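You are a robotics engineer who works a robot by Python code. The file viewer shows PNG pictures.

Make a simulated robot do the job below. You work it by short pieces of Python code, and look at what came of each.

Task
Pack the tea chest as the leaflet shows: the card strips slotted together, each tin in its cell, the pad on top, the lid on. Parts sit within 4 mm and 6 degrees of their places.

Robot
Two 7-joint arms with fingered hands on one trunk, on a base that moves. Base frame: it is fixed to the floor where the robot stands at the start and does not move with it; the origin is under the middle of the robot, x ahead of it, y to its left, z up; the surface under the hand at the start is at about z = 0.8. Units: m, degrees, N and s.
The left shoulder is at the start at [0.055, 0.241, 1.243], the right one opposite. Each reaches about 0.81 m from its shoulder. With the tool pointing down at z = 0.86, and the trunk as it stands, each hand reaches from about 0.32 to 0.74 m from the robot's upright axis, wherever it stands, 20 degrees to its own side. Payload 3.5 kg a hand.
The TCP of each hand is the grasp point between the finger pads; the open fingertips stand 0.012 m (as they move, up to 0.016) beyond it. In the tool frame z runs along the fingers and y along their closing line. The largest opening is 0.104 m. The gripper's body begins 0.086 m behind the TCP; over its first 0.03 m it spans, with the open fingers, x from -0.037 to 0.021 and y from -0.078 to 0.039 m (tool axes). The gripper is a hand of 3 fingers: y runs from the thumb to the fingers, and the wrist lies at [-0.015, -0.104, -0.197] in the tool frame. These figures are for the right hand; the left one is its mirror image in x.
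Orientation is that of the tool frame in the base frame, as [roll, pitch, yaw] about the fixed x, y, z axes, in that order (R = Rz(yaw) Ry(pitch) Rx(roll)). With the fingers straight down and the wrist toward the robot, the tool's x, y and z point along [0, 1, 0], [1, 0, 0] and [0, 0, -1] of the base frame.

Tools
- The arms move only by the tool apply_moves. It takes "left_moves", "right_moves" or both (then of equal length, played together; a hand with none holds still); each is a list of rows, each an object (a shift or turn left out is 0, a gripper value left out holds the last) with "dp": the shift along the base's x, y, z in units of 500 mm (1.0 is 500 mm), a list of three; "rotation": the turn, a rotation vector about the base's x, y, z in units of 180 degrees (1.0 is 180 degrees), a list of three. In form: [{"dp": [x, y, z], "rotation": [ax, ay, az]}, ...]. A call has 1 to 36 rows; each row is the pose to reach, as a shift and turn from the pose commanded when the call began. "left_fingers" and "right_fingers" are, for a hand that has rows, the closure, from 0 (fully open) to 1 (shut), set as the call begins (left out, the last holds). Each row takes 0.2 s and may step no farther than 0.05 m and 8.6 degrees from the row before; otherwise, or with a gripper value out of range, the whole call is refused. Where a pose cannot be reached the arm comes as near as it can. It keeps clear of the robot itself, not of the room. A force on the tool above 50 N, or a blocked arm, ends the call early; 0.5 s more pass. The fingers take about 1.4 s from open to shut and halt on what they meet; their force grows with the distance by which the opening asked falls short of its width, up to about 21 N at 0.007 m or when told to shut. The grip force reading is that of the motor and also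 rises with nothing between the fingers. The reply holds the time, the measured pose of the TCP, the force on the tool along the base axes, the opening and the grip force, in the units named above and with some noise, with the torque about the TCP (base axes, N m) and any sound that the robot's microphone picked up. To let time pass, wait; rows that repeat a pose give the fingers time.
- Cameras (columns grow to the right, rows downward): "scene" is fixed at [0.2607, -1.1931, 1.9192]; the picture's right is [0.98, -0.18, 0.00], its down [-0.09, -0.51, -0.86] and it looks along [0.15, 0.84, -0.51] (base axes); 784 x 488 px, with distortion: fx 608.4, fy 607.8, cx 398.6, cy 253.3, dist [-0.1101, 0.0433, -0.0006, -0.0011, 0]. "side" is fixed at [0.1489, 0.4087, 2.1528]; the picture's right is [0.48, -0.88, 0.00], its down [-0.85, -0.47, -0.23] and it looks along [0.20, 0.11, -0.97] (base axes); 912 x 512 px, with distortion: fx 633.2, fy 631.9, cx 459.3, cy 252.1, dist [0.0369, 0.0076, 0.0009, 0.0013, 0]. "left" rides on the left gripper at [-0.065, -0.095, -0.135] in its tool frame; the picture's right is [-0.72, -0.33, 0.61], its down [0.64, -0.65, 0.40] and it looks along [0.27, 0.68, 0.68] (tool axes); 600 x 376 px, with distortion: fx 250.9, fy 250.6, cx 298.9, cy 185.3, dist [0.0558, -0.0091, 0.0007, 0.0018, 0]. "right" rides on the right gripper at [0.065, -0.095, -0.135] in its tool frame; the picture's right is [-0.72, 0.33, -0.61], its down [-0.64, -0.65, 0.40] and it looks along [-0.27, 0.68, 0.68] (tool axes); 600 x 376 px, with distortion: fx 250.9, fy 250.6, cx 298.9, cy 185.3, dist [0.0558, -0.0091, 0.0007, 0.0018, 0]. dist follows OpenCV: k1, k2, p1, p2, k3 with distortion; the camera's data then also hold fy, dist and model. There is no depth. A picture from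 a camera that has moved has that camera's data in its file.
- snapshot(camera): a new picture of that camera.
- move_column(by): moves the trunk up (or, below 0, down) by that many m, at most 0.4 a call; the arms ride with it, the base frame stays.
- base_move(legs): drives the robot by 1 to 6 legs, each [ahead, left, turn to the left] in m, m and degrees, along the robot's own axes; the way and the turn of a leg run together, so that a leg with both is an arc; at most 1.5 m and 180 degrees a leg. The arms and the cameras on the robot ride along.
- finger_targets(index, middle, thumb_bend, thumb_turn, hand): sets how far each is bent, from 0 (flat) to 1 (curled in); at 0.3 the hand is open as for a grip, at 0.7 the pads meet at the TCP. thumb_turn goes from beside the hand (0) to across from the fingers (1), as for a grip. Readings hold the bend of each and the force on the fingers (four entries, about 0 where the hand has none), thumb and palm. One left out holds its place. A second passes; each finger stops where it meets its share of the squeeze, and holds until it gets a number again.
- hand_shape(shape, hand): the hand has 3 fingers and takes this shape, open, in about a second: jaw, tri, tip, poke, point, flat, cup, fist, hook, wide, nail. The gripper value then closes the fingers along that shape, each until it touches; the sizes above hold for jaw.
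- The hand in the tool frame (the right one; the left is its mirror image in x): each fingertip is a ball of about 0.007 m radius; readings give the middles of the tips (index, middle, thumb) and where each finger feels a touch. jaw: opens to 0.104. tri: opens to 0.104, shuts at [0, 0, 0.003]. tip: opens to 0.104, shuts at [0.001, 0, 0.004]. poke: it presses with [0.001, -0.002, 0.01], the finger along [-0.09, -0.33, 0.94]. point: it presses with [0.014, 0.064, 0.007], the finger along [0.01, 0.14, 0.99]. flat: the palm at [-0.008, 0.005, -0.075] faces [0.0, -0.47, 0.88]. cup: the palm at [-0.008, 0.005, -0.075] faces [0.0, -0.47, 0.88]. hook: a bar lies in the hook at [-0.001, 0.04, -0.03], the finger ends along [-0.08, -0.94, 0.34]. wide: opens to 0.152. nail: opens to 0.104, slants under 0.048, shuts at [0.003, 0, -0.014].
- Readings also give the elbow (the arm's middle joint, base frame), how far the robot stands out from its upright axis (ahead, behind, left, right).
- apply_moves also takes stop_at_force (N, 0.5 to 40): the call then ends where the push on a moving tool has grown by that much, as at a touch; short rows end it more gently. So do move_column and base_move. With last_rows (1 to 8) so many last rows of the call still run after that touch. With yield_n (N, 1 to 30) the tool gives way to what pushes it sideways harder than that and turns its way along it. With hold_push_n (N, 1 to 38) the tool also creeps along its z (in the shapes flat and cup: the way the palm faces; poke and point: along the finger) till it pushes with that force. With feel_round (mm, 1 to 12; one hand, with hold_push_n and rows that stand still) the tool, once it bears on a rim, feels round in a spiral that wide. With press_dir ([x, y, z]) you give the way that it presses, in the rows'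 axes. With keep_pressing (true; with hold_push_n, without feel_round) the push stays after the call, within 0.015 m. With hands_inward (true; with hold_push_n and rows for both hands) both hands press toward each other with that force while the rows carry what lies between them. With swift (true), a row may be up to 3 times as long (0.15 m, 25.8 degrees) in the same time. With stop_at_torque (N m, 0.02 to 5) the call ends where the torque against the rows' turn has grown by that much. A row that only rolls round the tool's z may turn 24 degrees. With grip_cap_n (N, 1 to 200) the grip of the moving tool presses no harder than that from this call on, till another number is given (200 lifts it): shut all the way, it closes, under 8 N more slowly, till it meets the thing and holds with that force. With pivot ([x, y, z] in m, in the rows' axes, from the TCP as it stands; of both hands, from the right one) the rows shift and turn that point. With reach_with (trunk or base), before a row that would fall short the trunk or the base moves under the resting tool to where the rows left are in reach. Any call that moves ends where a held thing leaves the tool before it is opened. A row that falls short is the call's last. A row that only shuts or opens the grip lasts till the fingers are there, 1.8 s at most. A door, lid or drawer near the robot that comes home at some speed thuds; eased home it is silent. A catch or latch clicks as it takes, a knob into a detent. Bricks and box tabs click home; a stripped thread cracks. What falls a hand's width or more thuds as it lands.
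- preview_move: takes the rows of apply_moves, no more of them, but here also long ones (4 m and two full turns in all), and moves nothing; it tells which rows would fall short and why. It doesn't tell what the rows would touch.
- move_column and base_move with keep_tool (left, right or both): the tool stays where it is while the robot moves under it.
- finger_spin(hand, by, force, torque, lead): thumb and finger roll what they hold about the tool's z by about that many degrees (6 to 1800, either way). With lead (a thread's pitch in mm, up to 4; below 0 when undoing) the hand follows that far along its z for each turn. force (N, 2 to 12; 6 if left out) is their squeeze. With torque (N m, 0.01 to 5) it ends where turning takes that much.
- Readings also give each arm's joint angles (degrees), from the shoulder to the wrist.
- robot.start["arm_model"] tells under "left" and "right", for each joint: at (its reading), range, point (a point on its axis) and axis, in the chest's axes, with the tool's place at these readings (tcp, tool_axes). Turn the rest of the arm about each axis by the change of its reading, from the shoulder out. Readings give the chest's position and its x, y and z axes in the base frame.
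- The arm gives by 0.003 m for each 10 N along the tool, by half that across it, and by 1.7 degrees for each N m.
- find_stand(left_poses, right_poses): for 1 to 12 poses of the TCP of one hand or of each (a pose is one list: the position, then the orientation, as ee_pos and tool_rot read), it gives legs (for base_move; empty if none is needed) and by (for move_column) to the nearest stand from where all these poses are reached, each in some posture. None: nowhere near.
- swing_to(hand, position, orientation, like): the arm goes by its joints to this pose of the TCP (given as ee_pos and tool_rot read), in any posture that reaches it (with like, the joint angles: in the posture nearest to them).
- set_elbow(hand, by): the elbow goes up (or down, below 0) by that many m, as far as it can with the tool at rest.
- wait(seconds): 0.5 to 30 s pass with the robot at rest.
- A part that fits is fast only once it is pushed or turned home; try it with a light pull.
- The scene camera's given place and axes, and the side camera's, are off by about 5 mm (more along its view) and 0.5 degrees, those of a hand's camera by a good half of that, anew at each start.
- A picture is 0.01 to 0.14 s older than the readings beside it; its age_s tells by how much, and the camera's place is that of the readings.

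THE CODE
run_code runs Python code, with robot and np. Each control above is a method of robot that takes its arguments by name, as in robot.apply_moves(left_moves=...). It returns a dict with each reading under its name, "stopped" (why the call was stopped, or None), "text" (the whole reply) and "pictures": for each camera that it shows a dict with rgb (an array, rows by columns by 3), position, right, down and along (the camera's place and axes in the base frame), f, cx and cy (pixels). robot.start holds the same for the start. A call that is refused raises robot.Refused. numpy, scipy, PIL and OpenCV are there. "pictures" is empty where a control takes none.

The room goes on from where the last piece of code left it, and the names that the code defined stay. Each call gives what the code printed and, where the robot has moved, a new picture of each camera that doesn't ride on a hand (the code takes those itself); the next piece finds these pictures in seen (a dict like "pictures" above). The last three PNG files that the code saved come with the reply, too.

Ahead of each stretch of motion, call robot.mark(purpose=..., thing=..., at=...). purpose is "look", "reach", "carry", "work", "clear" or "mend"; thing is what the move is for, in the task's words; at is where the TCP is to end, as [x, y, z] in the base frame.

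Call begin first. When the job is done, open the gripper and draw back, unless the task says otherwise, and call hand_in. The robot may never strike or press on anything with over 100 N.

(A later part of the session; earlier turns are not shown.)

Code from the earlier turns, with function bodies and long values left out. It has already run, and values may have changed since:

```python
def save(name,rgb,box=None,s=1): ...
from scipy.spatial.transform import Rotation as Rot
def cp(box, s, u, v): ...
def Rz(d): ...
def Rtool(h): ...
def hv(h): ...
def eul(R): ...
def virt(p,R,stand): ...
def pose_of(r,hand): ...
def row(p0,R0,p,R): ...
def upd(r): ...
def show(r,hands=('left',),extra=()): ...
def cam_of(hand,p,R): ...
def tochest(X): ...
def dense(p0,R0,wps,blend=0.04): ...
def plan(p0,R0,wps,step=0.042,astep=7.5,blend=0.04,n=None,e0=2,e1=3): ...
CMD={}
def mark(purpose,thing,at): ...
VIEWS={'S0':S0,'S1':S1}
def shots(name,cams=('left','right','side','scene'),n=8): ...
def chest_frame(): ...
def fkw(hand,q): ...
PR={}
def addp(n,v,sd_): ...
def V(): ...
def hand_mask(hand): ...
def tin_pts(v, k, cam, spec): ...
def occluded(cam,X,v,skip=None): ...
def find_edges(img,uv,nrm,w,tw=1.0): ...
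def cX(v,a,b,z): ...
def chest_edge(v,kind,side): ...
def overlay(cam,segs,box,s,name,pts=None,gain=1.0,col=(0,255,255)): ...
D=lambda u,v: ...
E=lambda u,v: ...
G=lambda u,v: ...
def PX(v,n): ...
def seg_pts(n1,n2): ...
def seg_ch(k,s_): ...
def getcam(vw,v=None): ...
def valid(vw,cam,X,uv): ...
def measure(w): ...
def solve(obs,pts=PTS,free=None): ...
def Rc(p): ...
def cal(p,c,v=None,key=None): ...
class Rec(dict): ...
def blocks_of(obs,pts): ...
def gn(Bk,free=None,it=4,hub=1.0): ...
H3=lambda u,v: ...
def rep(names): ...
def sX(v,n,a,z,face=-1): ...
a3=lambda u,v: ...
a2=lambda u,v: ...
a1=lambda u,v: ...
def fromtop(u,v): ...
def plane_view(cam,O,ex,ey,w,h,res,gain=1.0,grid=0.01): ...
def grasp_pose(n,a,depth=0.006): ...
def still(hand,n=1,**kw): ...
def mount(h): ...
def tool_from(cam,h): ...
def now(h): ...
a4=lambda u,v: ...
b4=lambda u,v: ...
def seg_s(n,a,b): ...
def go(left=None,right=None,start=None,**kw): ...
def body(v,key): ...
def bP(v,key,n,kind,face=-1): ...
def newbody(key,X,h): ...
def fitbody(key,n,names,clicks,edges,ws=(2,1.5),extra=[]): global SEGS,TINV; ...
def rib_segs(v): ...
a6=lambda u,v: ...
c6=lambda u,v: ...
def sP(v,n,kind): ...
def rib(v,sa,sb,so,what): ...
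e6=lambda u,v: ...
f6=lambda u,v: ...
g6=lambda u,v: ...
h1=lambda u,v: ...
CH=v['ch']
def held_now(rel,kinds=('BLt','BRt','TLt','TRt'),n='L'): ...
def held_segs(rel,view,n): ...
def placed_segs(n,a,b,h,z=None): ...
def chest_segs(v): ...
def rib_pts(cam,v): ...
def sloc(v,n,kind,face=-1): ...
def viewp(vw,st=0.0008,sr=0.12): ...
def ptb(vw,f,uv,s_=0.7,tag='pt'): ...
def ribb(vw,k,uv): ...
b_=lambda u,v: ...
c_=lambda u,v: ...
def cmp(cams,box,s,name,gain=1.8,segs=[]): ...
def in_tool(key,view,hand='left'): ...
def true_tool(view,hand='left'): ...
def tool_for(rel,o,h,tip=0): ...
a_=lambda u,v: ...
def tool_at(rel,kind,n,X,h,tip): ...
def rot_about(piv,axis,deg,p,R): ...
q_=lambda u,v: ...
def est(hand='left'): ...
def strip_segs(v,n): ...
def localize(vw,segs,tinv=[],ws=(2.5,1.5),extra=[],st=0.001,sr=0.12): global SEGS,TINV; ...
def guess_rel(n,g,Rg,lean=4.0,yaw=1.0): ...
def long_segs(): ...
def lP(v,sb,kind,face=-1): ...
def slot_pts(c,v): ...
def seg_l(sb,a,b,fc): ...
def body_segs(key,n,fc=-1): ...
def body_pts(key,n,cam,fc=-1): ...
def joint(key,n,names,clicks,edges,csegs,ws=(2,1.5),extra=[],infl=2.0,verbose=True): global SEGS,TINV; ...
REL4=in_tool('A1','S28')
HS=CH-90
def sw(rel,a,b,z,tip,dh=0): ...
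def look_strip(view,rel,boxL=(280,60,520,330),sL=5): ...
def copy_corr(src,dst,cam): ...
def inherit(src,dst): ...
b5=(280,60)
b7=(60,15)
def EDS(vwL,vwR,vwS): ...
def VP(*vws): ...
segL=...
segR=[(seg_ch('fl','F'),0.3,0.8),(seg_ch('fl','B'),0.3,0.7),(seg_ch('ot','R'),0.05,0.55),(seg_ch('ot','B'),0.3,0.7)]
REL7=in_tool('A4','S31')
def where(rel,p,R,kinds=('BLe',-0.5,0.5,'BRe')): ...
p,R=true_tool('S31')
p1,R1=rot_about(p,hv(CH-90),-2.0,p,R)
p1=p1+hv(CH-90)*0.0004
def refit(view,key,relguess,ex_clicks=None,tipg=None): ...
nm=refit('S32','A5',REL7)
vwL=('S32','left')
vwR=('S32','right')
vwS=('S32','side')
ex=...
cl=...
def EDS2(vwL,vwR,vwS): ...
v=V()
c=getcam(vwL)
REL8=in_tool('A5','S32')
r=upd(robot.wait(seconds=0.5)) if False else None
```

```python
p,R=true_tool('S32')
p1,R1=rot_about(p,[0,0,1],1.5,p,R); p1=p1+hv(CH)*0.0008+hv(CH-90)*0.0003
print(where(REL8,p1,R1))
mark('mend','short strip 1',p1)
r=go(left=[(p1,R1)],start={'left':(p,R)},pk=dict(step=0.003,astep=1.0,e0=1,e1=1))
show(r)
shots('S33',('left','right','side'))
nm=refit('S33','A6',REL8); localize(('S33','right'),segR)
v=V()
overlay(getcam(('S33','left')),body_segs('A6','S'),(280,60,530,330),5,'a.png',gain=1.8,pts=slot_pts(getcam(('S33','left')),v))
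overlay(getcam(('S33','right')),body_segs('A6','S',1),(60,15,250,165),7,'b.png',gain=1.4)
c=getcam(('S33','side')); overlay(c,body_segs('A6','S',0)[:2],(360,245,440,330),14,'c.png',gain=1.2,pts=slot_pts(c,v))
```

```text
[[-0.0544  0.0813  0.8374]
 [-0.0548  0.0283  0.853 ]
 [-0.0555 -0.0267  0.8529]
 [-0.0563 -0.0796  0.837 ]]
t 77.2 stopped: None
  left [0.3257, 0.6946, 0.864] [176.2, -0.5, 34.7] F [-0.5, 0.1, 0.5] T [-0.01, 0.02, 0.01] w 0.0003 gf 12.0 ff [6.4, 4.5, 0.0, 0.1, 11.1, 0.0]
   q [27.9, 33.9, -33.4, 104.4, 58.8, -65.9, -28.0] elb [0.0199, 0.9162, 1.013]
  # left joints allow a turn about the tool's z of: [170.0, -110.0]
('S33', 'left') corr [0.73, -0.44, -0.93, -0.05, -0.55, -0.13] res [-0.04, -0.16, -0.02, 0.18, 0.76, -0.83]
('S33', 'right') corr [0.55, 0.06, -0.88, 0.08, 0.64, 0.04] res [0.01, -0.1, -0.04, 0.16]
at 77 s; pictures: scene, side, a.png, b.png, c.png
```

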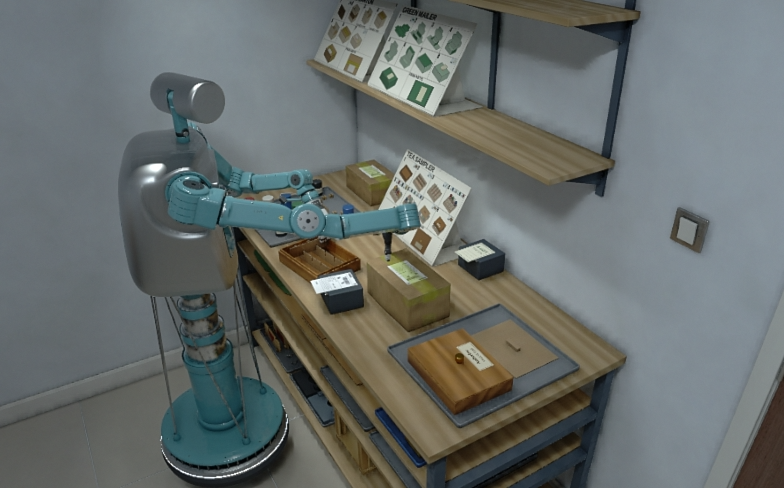

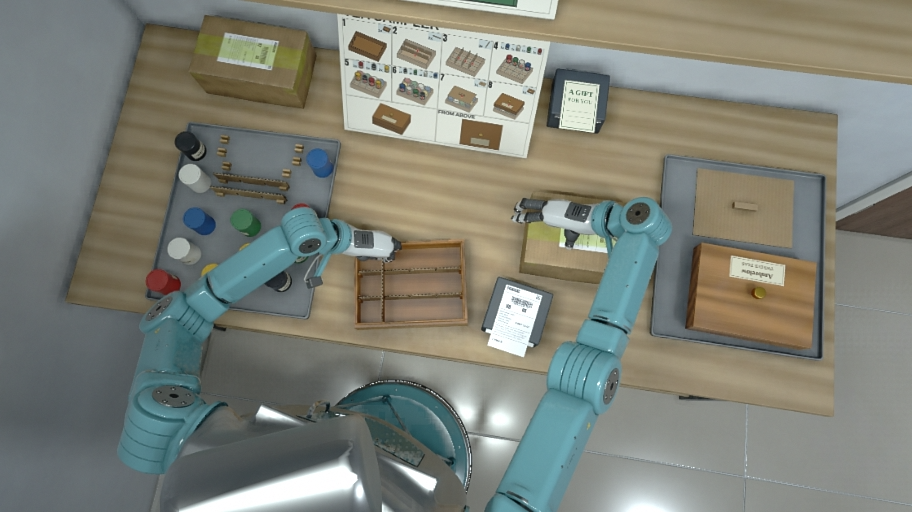

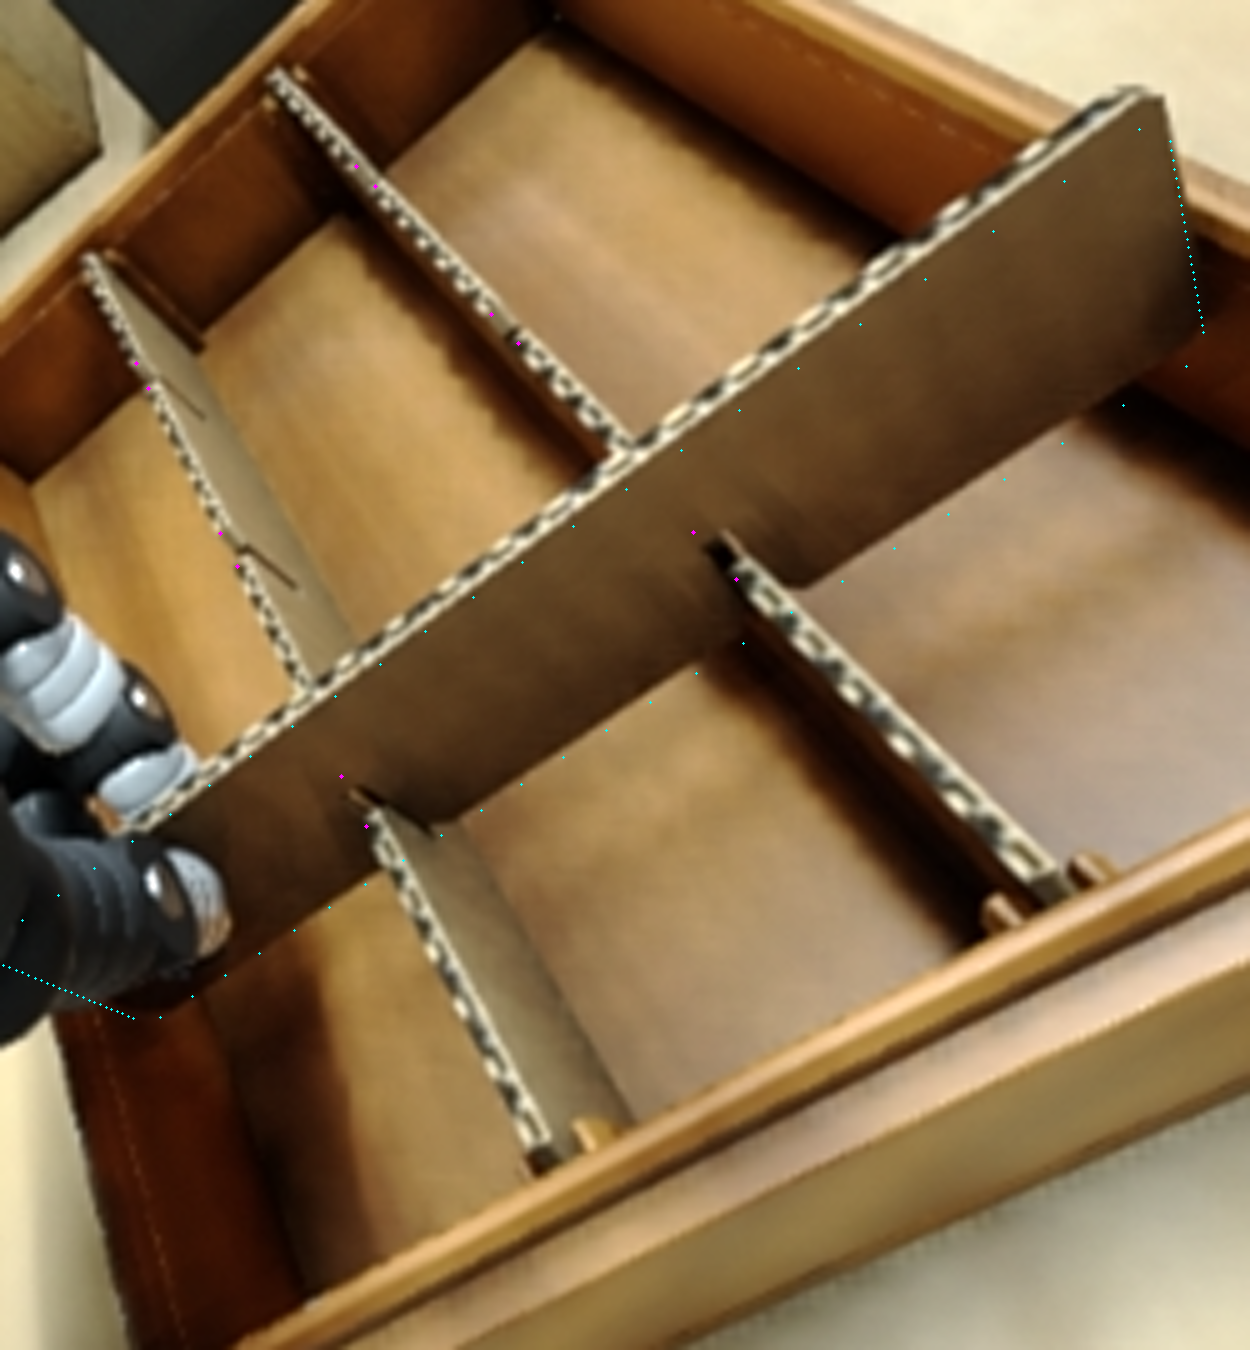

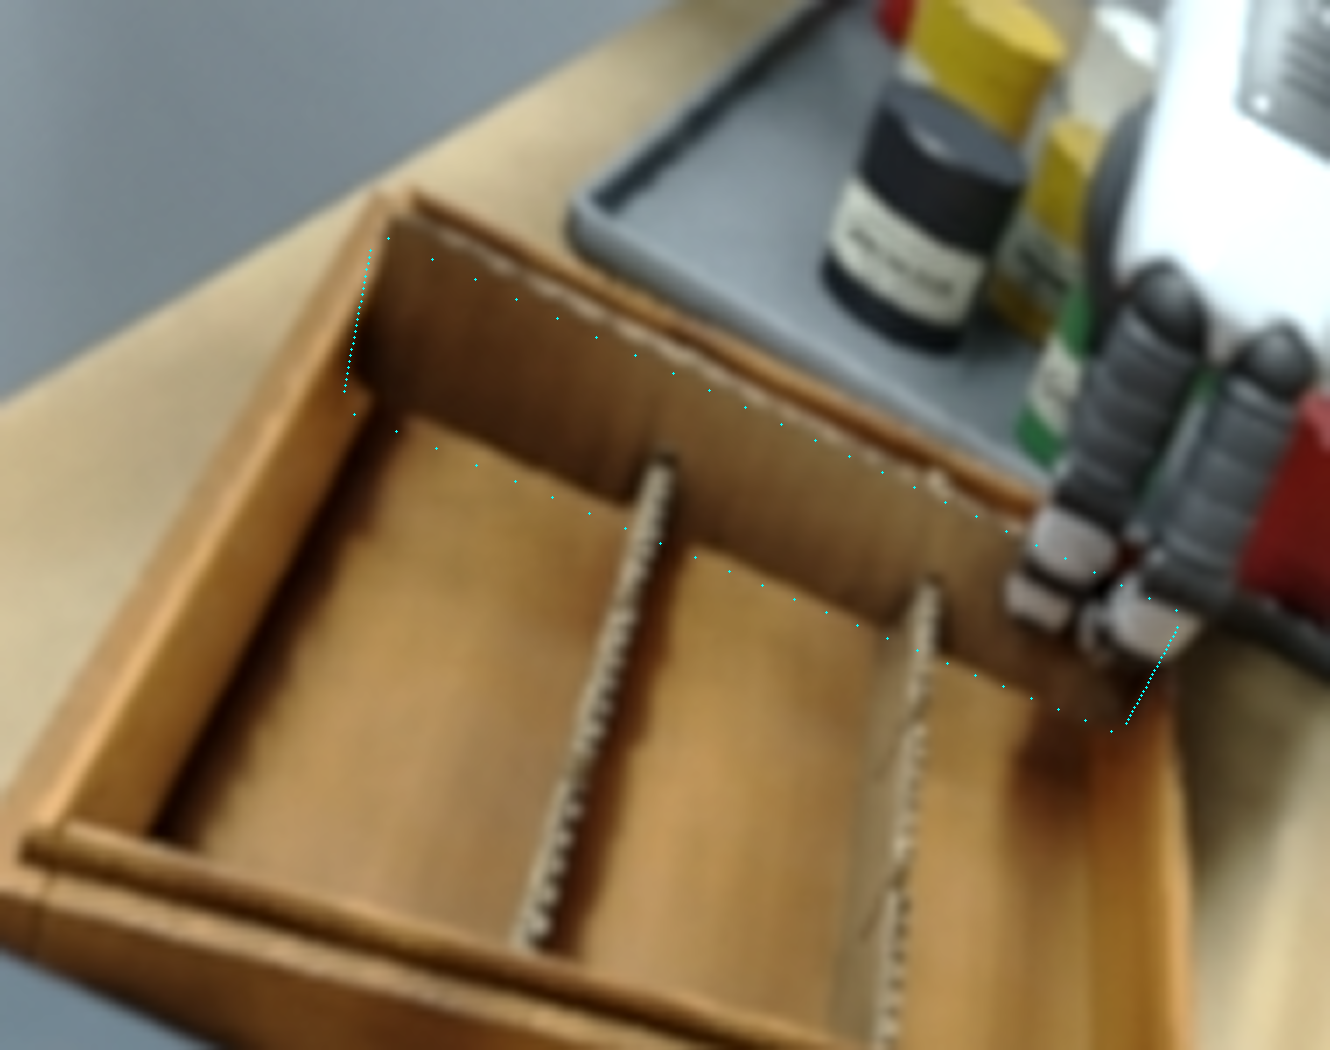

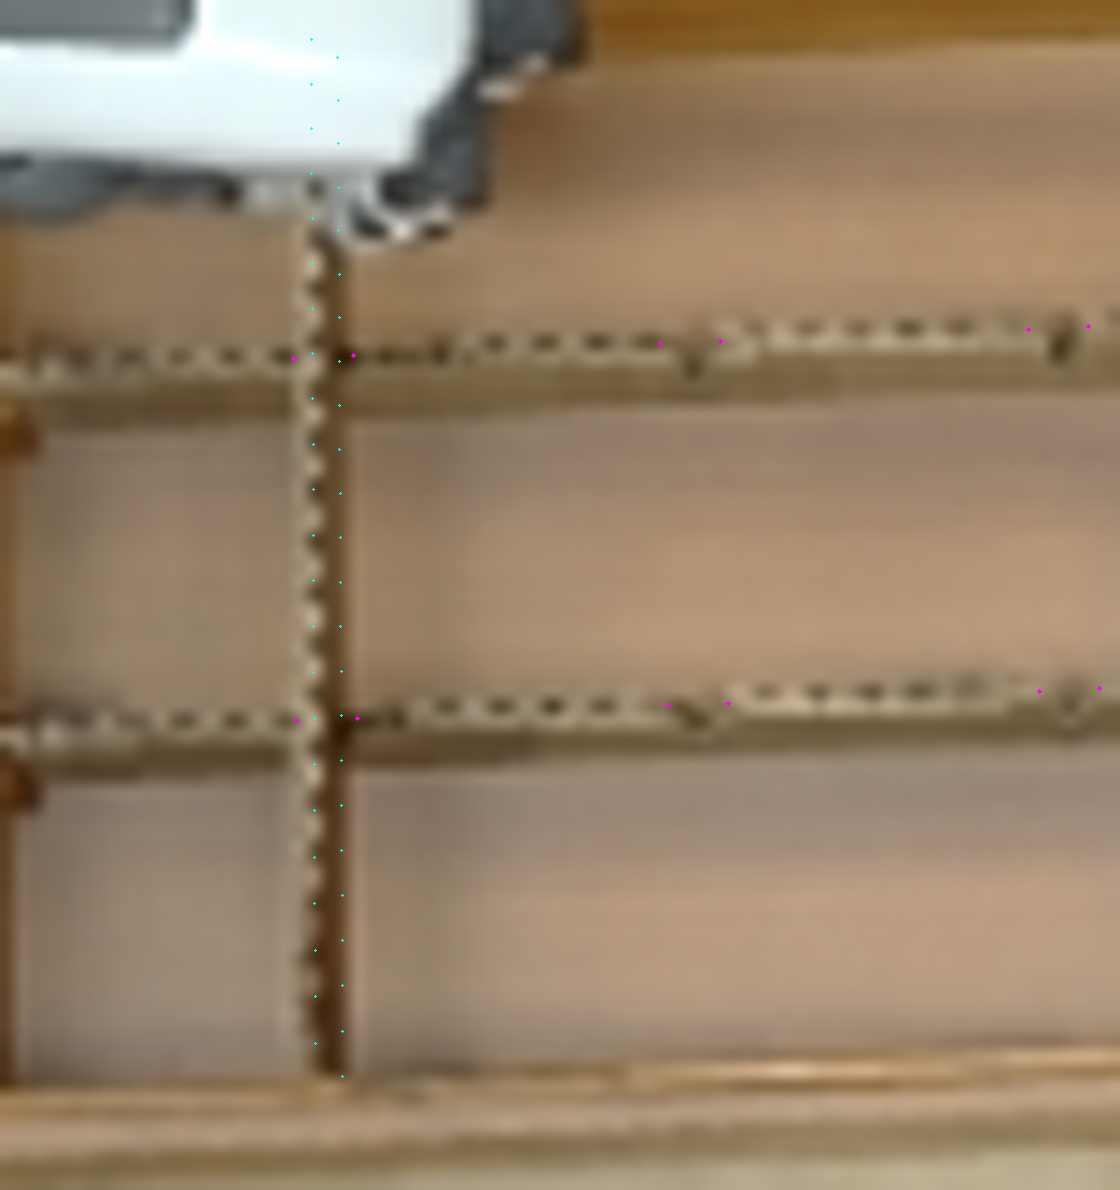

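```python
vwL=('S33','left'); vwR=('S33','right'); vwS=('S33','side')
ex=[ribb(vwL,(-1,-1,-1,'ri'),cp(b5,5,1088,866)),ribb(vwL,(-1,-1,1,'ri'),cp(b5,5,1001,907)),ribb(vwL,(-1,1,-1,'ri'),cp(b5,5,591,1131))]
localize(vwL,segL,extra=ex)
PR['A6Ry'][0]=-1.0
cl=[(vwL,'TRe',cp(b5,5,1163,98),1.5),(vwL,'BRt',cp(b5,5,1188,342),1.5),(vwL,(0.5,1),cp(b5,5,808,586),1.5),(vwL,(-0.5,1),cp(b5,5,450,820),1.5),(vwL,-0.5,cp(b5,5,353,793),1.5),(vwL,0.5,cp(b5,5,713,541),1.5),
    (vwR,0.5,cp(b7,7,666,453),1,1),(vwR,-0.5,cp(b7,7,933,577),1,1)]
joint('A6','S',nm+VP(vwL,vwR),cl,EDS2(vwL,vwR,vwS),[(vwL,)+s for s in segL]+[(vwR,)+s for s in segR],extra=ex)
v=V()
print(tochest([bP(v,'A6','S',k,0) for k in('BLt','BRt','TLt','TRt','BLe','BRe',-0.5,0.5)]).round(4))
REL9=in_tool('A6','S33'); print(REL9); print(true_tool('S33')[0],eul(true_tool('S33')[1]),CMD['left'][0])
```

```text
('S33', 'left') corr [0.38, 0.12, 1.68, 0.0, 0.32, 0.07] res [0.14, 0.07, -0.02, -0.04, -0.12, -0.02]
  click (('S33', 'left'), 'TRe') [0.5 1.6]
  click (('S33', 'left'), (-1, -1, 1, 'ri')) [ 1.5 -0.1]
  click (('S33', 'left'), (-1, 1, -1, 'ri')) [-1.5 -0.1]
  edges [('l', 0.15), ('l', 0.03), ('l', -0.13), ('l', -0.14), ('l', -0.27), ('r', -0.11), ('r', -0.08), ('r', -0.22), ('s', 0.16), ('l', 0.27), ('l', 0.08), ('l', -0.02), ('l', -0.06), ('l', -0.43), ('l', -0.02), ('r', 0.08), ('r', -0.09), ('r', -0.28), ('r', 0.13)]
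   A6X 0.2784±0.0002; A6Y 0.6674±0.0003; A6Z 0.8350±0.0004; A6H -59.6420±0.2730; A6Rx -0.2329±0.4375; A6Ry -1.8648±0.3696; S33left_tx 0.0002±0.0004; S33left_ty 0.0014±0.0003; S33left_tz -0.0001±0.0003; S33left_rx 0.0325±0.0715; S33left_ry -0.0060±0.0844; S33left_rz 0.0994±0.0992; S33right_tx 0.0006±0.0007; S33right_ty -0.0009±0.0006; S33right_tz 0.0005±0.0008; S33right_rx 0.0073±0.0980; S33right_ry 0.0683±0.0891; S33right_rz 0.0351±0.1097
[[-0.0537  0.0782  0.8325]
 [-0.0564 -0.0782  0.8376]
 [-0.0535  0.0795  0.8722]
 [-0.0562 -0.0769  0.8773]
 [-0.0536  0.0806  0.8365]
 [-0.0564 -0.0803  0.8417]
 [-0.0545  0.0282  0.854 ]
 [-0.0554 -0.0269  0.8558]]
(array([-0.055 , -0.0058,  0.0286]), array([[-0.9965, -0.0731,  0.0417],
       [-0.07  ,  0.9949,  0.0726],
       [-0.0468,  0.0694, -0.9965]]))
[0.3256 0.6953 0.8645] [176.20035419962474, -0.5486399867667759, 34.54483461740982] [0.3251 0.6957 0.8649]
at 77 s; pictures: none, as the robot has not moved
```

```python
v=V()
w=[sw(REL9,-0.0541,0.0805,0.8335,-0.6,-0.6),sw(REL9,-0.0543,0.0805,0.8270,0.0,-0.5),sw(REL9,-0.0545,0.0805,v['cfz']+0.0041-0.003,0.0,-0.4)]
mark('work','short strip 1',w[-1][0])
r=go(left=w,start={'left':true_tool('S33')},pk=dict(step=0.004,astep=1.0,blend=0.001,e0=1,e1=1),stop_at_force=7)
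show(r)
shots('S34',('left','right','side'))
localize(('S34','left'),segL); localize(('S34','right'),segR)
def look_placed(view,a,boxL=(280,30,560,330),sL=4):
    v=V(); sg=placed_segs('S',a,0,HS)
    overlay(getcam((view,'left')),sg,boxL,sL,'a.png',gain=1.8)
    overlay(getcam((view,'right')),sg,(60,15,250,195),6,'b.png',gain=1.4)
    overlay(getcam((view,'side')),sg[:1],(345,235,475,335),9,'c.png',gain=1.1)
look_placed('S34',-0.0548)
print(where(REL9,*true_tool('S34')))
```

```text
t 78.7 stopped: stopped in row 5 (left hand): the force on the tool changed by as much as was asked; the commanded pose now lies on the row's line, as far along as the tool got
  left [0.3265, 0.6945, 0.8568] [176.0, -2.2, 35.3] F [0.4, 0.1, 1.5] T [0.0, -0.01, 0.0] w 0.0003 gf 12.0 ff [6.2, 4.5, 0.0, 0.1, 11.1, 0.0]
   q [26.5, 34.1, -33.7, 104.9, 56.6, -63.9, -28.1] elb [0.0173, 0.9148, 1.0105]
  # left joints allow a turn about the tool's z of: [170.0, -100.0]
  # stopped in row 5 (left hand): the force on the tool changed by as much as was asked; the commanded pose now lies on the row's line, as far along as the tool got
('S34', 'left') corr [-0.08, 0.17, 0.52, 0.03, 0.76, 0.05] res [0.12, 0.06, -0.02, -0.02, -0.06, 0.08]
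('S34', 'right') corr [0.64, 0.05, -0.86, 0.09, 0.77, 0.04] res [-0.01, -0.06, -0.03, 0.12]
[[-0.0524  0.0816  0.8291]
 [-0.053   0.0287  0.8451]
 [-0.0535 -0.0264  0.8453]
 [-0.054  -0.0794  0.8298]]
at 79 s; pictures: scene, side, a.png, b.png, c.png
```

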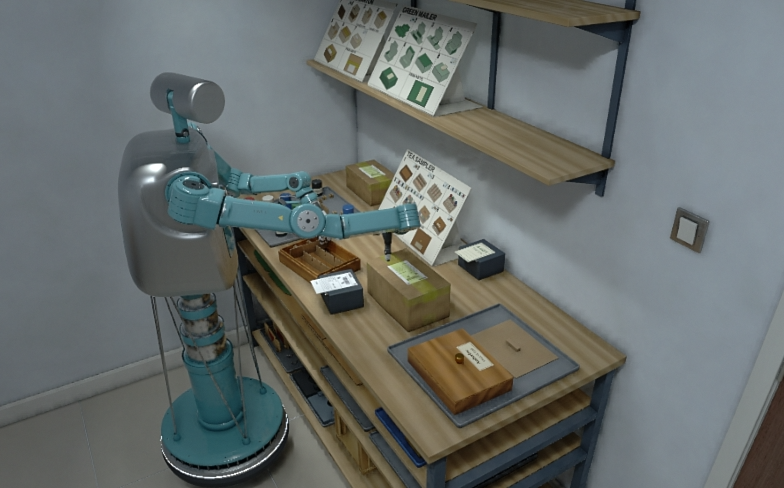

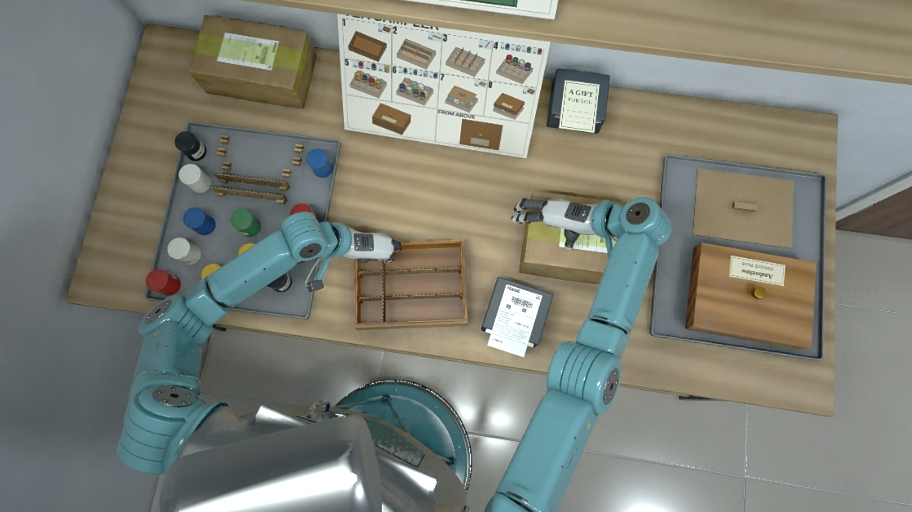

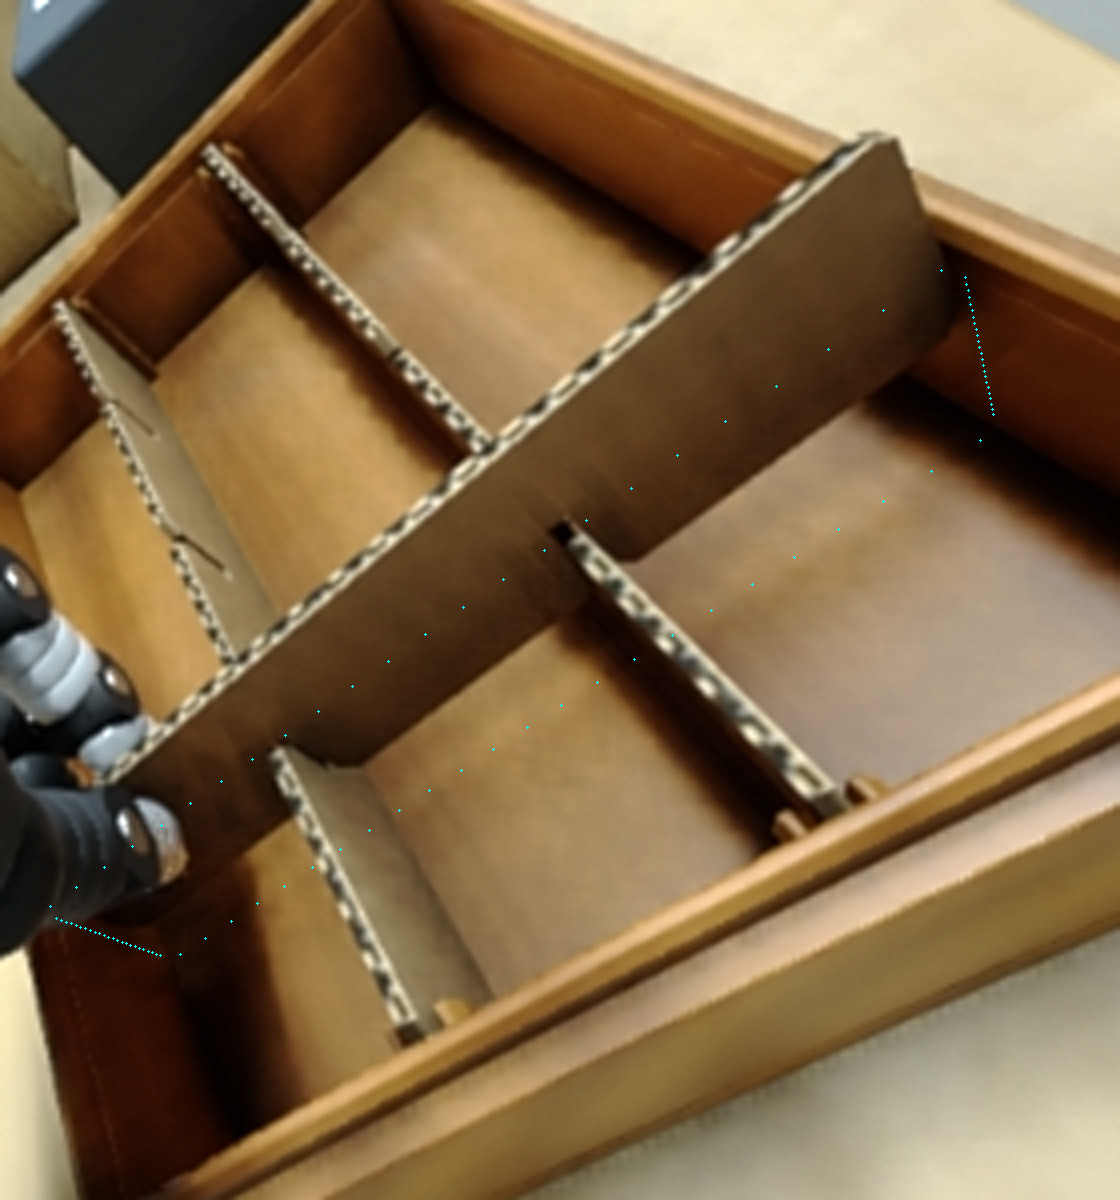

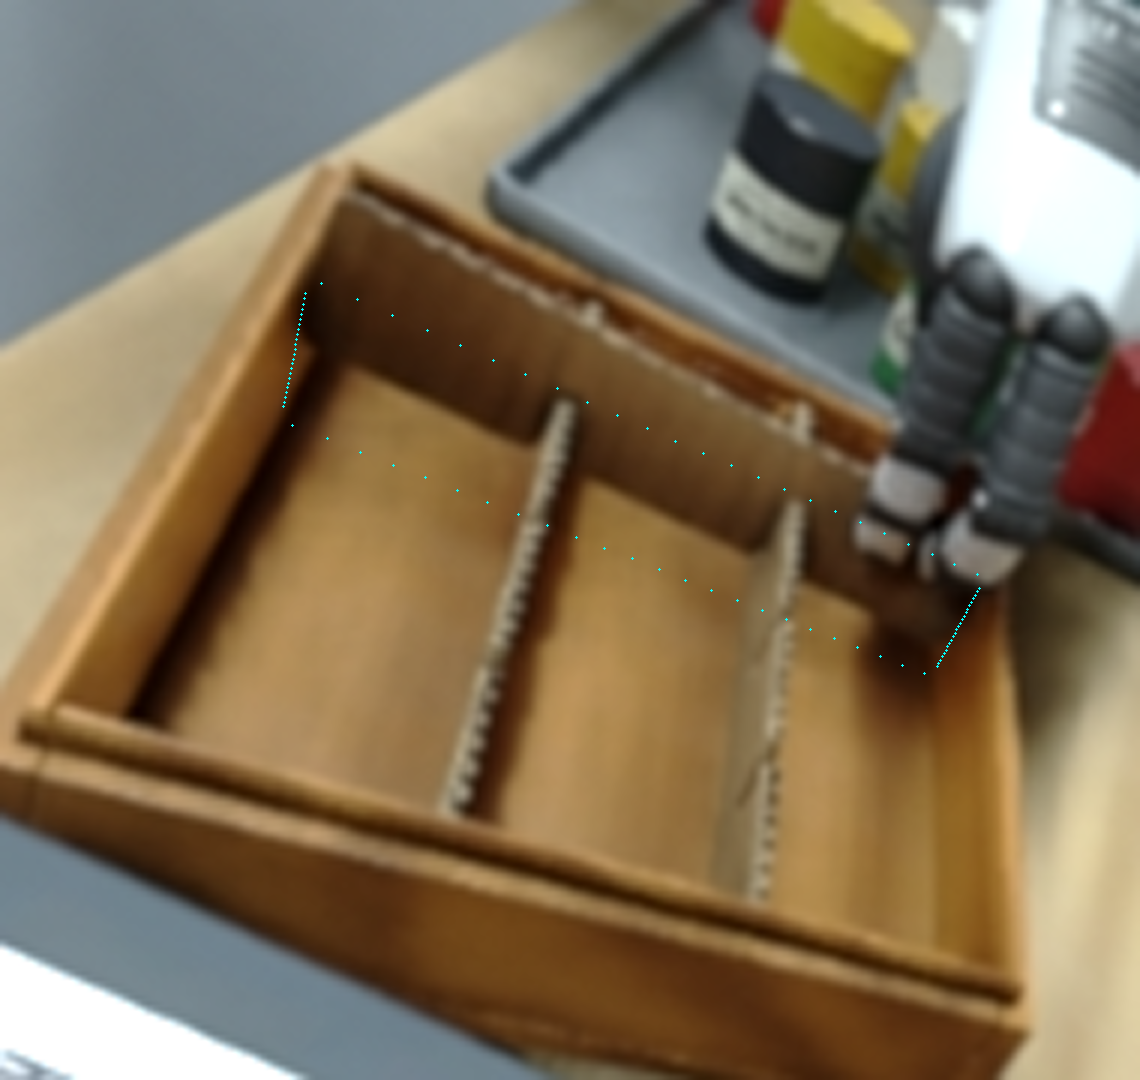

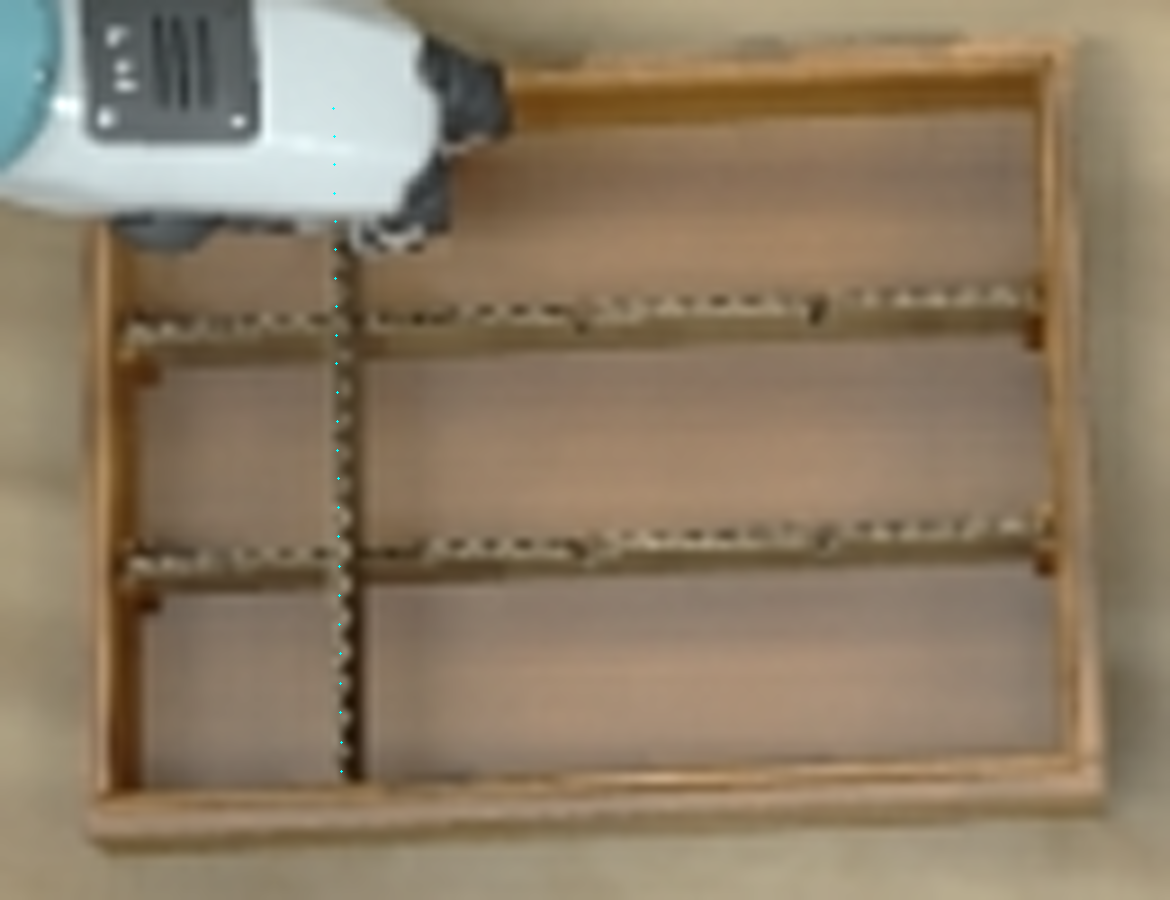

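```python
vwL=('S34','left'); vwR=('S34','right'); vwS=('S34','side')
b4=(280,30); b6r=(60,15)
ex=[ribb(vwL,(-1,-1,-1,'ri'),cp(b4,4,864,785)),ribb(vwL,(-1,-1,1,'ri'),cp(b4,4,791,822)),ribb(vwL,(-1,1,-1,'ri'),cp(b4,4,450,1010))]
nm=refit('S34','A7',REL9); localize(vwL,segL,extra=ex)
PR['A7Ry'][0]=-3.5; PR['A7Z'][0]+=0.004
cl=[(vwL,'TRe',cp(b4,4,897,142),1.5),(vwL,'BRt',cp(b4,4,945,342),1.5),(vwL,(0.5,1),cp(b4,4,640,560),1.5),(vwL,(-0.5,1),cp(b4,4,365,765),1.5),(vwL,0.5,cp(b4,4,558,527),1.5),
    (vwR,0.5,cp(b6r,6,570,392),1.5,1)]
joint('A7','S',nm+VP(vwL,vwR),cl,EDS2(vwL,vwR,vwS),[(vwL,)+s for s in segL]+[(vwR,)+s for s in segR],extra=ex)
v=V()
print(tochest([bP(v,'A7','S',k,0) for k in('BLt','BRt','TLt','TRt','BLe','BRe',-0.5,0.5)]).round(4))
REL10=in_tool('A7','S34'); print(REL10); print(true_tool('S34')[0],eul(true_tool('S34')[1]),CMD['left'][0])
c=getcam(vwL)
overlay(c,body_segs('A7','S'),(290,50,530,280),6,'a.png',gain=1.8,pts=body_pts('A7','S',c)+slot_pts(c,v))
c=getcam(vwS); overlay(c,body_segs('A7','S',0)[:2],(360,245,440,330),14,'c.png',gain=1.2,pts=slot_pts(c,v))
```

```text
('S34', 'left') corr [-0.08, 0.17, 0.52, 0.03, 0.76, 0.05] res [0.12, 0.06, -0.02, -0.02, -0.06, 0.08]
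('S34', 'left') corr [-0.25, 0.2, 1.35, -0.02, -0.44, 0.04] res [0.2, 0.1, 0.02, 0.02, -0.07, 0.0]
  edges [('l', 0.19), ('l', 0.1), ('l', -0.06), ('l', -0.14), ('l', -0.3), ('r', 0.04), ('r', 0.0), ('r', -0.03), ('s', -0.08), ('l', 0.37), ('l', 0.15), ('l', 0.05), ('l', 0.03), ('l', -0.35), ('l', 0.05), ('r', -0.0), ('r', -0.07), ('r', -0.2), ('r', 0.11)]
   A7X 0.2784±0.0002; A7Y 0.6667±0.0003; A7Z 0.8309±0.0004; A7H -58.5668±0.2826; A7Rx -0.0885±0.4526; A7Ry -4.2764±0.3693; S34left_tx -0.0005±0.0004; S34left_ty 0.0011±0.0003; S34left_tz -0.0008±0.0003; S34left_rx 0.1095±0.0690; S34left_ry -0.0195±0.0829; S34left_rz 0.0792±0.0987; S34right_tx 0.0007±0.0007; S34right_ty -0.0008±0.0006; S34right_tz 0.0006±0.0008; S34right_rx 0.0190±0.0992; S34right_ry 0.0858±0.0891; S34right_rz 0.0404±0.1103
[[-0.0545  0.0777  0.8251]
 [-0.0543 -0.0784  0.8368]
 [-0.0544  0.0806  0.8647]
 [-0.0542 -0.0754  0.8764]
 [-0.0545  0.0802  0.829 ]
 [-0.0543 -0.0803  0.841 ]
 [-0.0544  0.0286  0.8487]
 [-0.0543 -0.0263  0.8528]]
(array([-0.0566, -0.0052,  0.0239]), array([[-0.9916, -0.0628,  0.1129],
       [-0.0543,  0.9955,  0.0771],
       [-0.1173,  0.0703, -0.9906]]))
[0.326  0.6958 0.8574] [175.91037846431283, -2.2217592623840927, 35.02871022322692] [0.3244 0.6954 0.84  ]
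at 79 s; pictures: a.png, c.png
```

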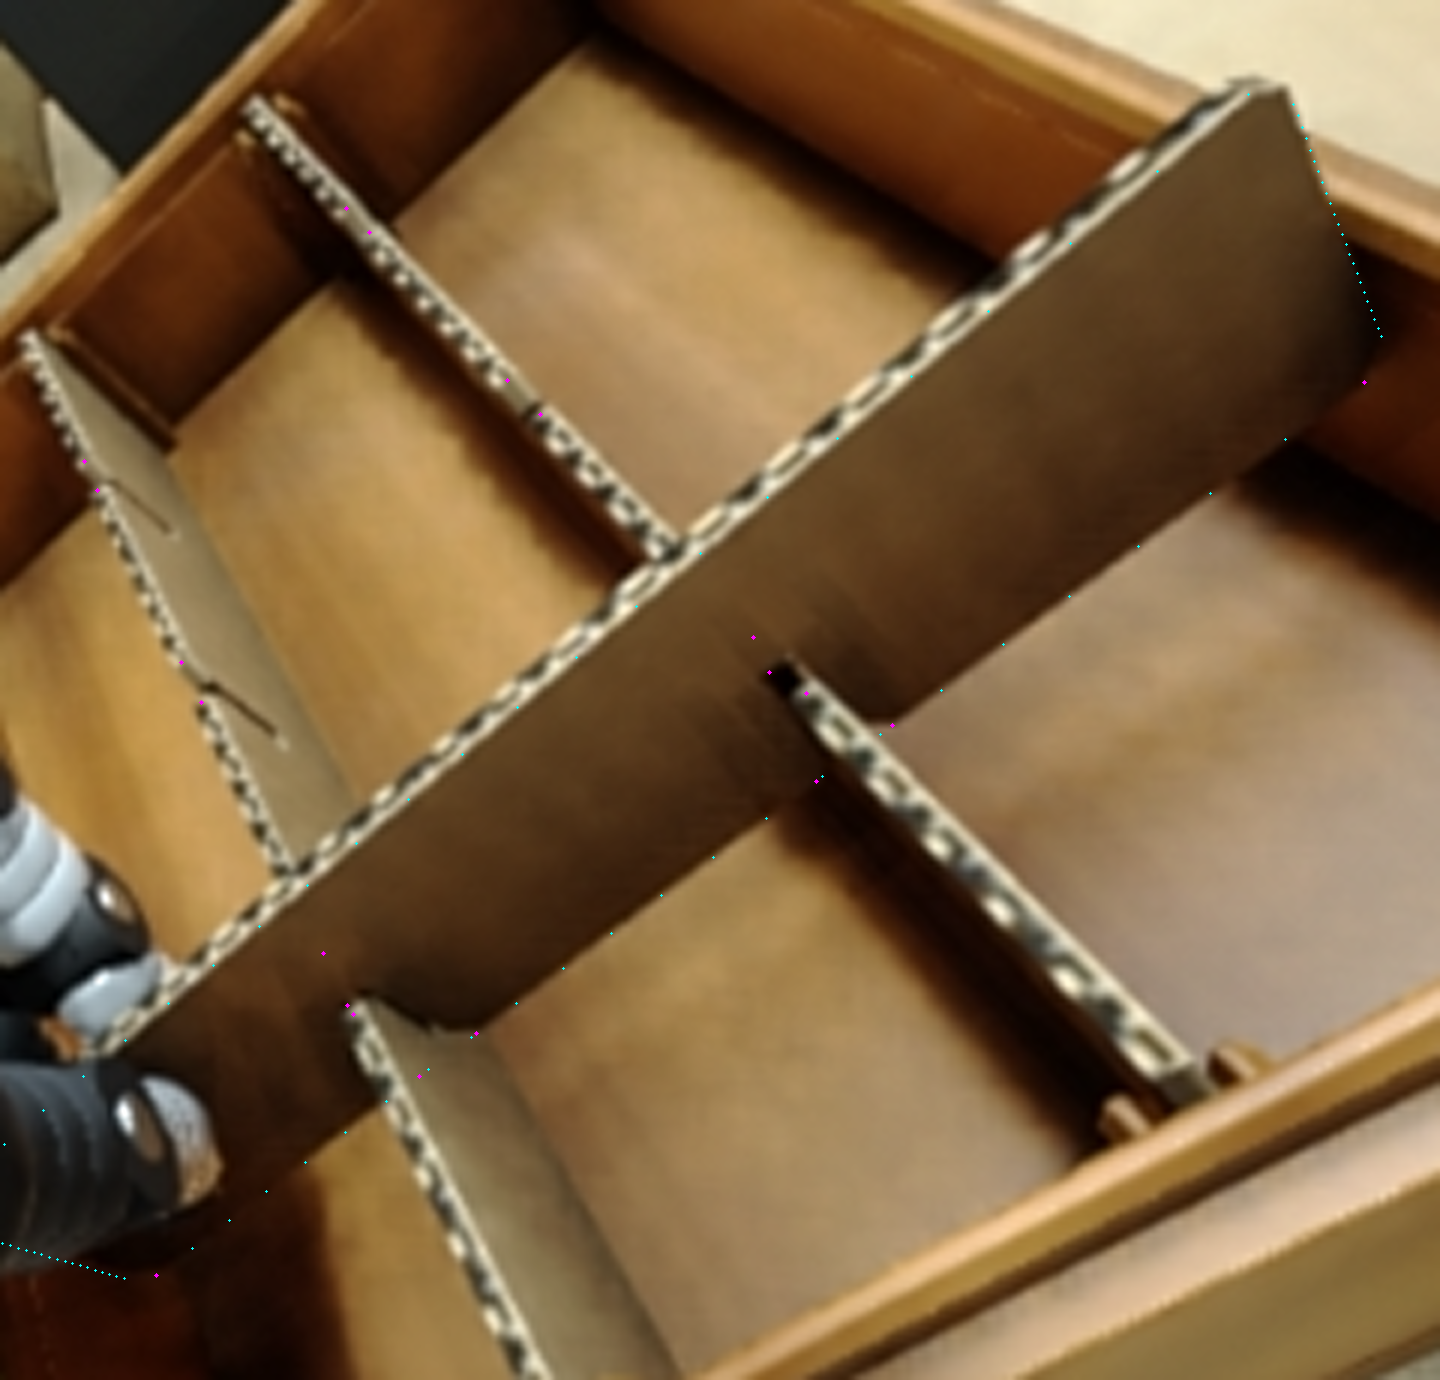

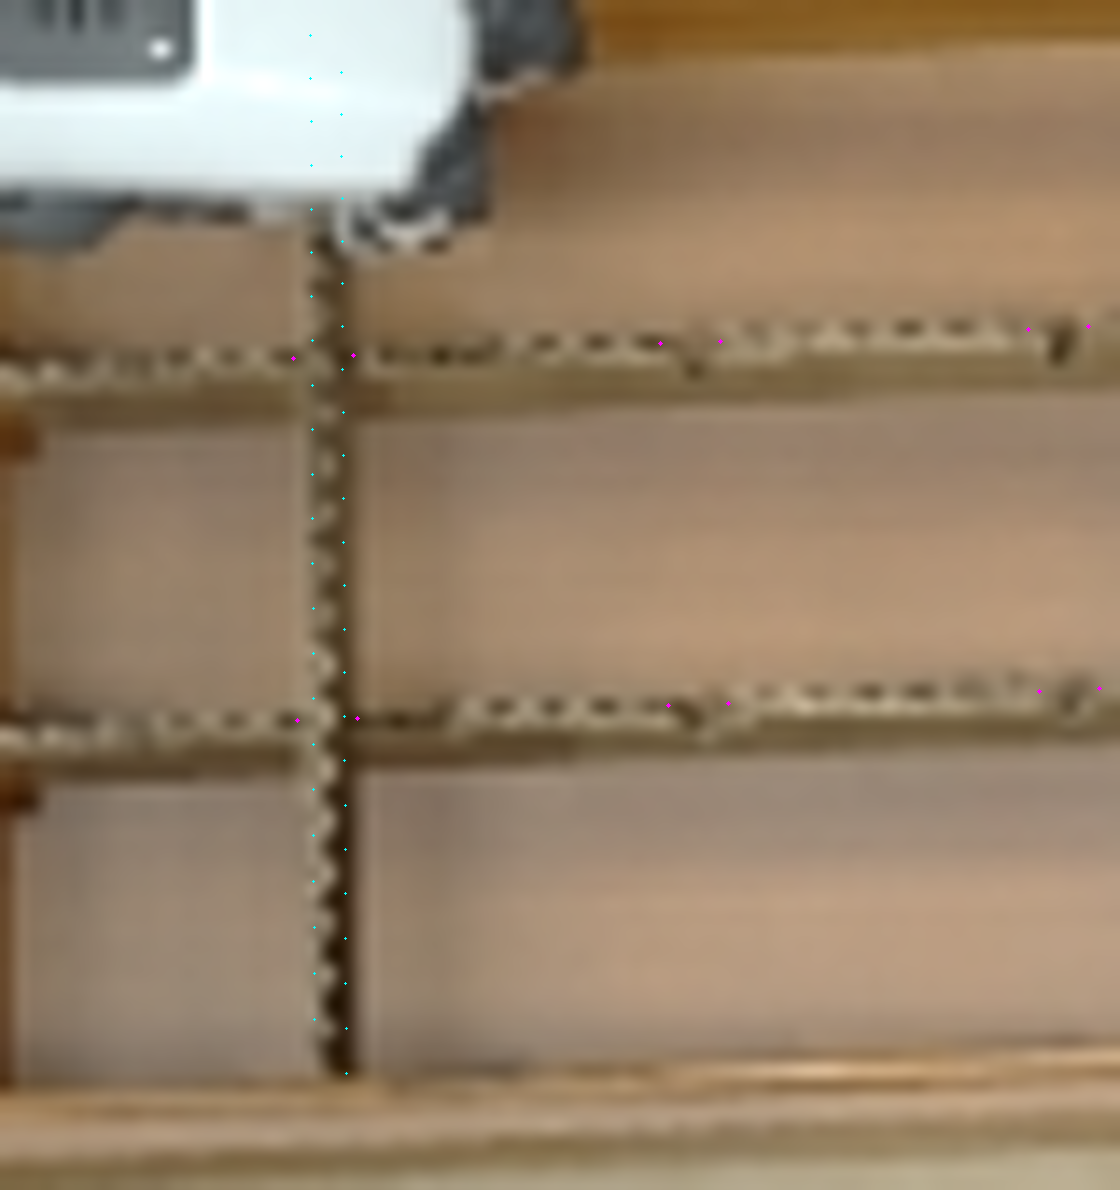

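```python
p,R=true_tool('S34')
mark('clear','short strip 1',p)
r=still('left',1,left_fingers=0.895); show(r)
print([ (k,r[k]) for k in r if k.startswith('left') and ('tip' in k or 'bend' in k or 'touch' in k)])
shots('S35',('left','right','side'))
localize(('S35','left'),segL)
v=V()
overlay(getcam(('S35','left')),body_segs('A7','S'),(250,50,530,300),5,'a.png',gain=1.8)
overlay(getcam(('S35','side')),body_segs('A7','S',0)[:2],(345,235,475,335),9,'c.png',gain=1.1)
```

```text
t 80.0 stopped: None
  left [0.324, 0.696, 0.8562] [176.0, -2.2, 35.3] F [0.1, 0.2, 0.4] T [0.0, 0.02, 0.03] w 0.0093 gf 0.1 ff [0.0, 0.0, 0.1, 0.0, 0.0, 0.0]
   q [26.4, 34.0, -33.7, 104.8, 56.5, -63.8, -28.1] elb [0.0173, 0.9148, 1.0105]
  # left joints allow a turn about the tool's z of: [170.0, -100.0]
[('left_bend', [0.66, 0.66, 0.67, 1.0]), ('left_fingertips', [[-0.0065, 0.0118, 0.0039], [0.0117, 0.0119, 0.0035], [0.0002, -0.0128, 0.0031]])]
('S35', 'left') corr [0.36, 0.11, 0.73, 0.05, 0.56, 0.07] res [0.06, 0.02, -0.02, -0.02, -0.09, 0.09]
at 80 s; pictures: scene, side, a.png, c.png
```

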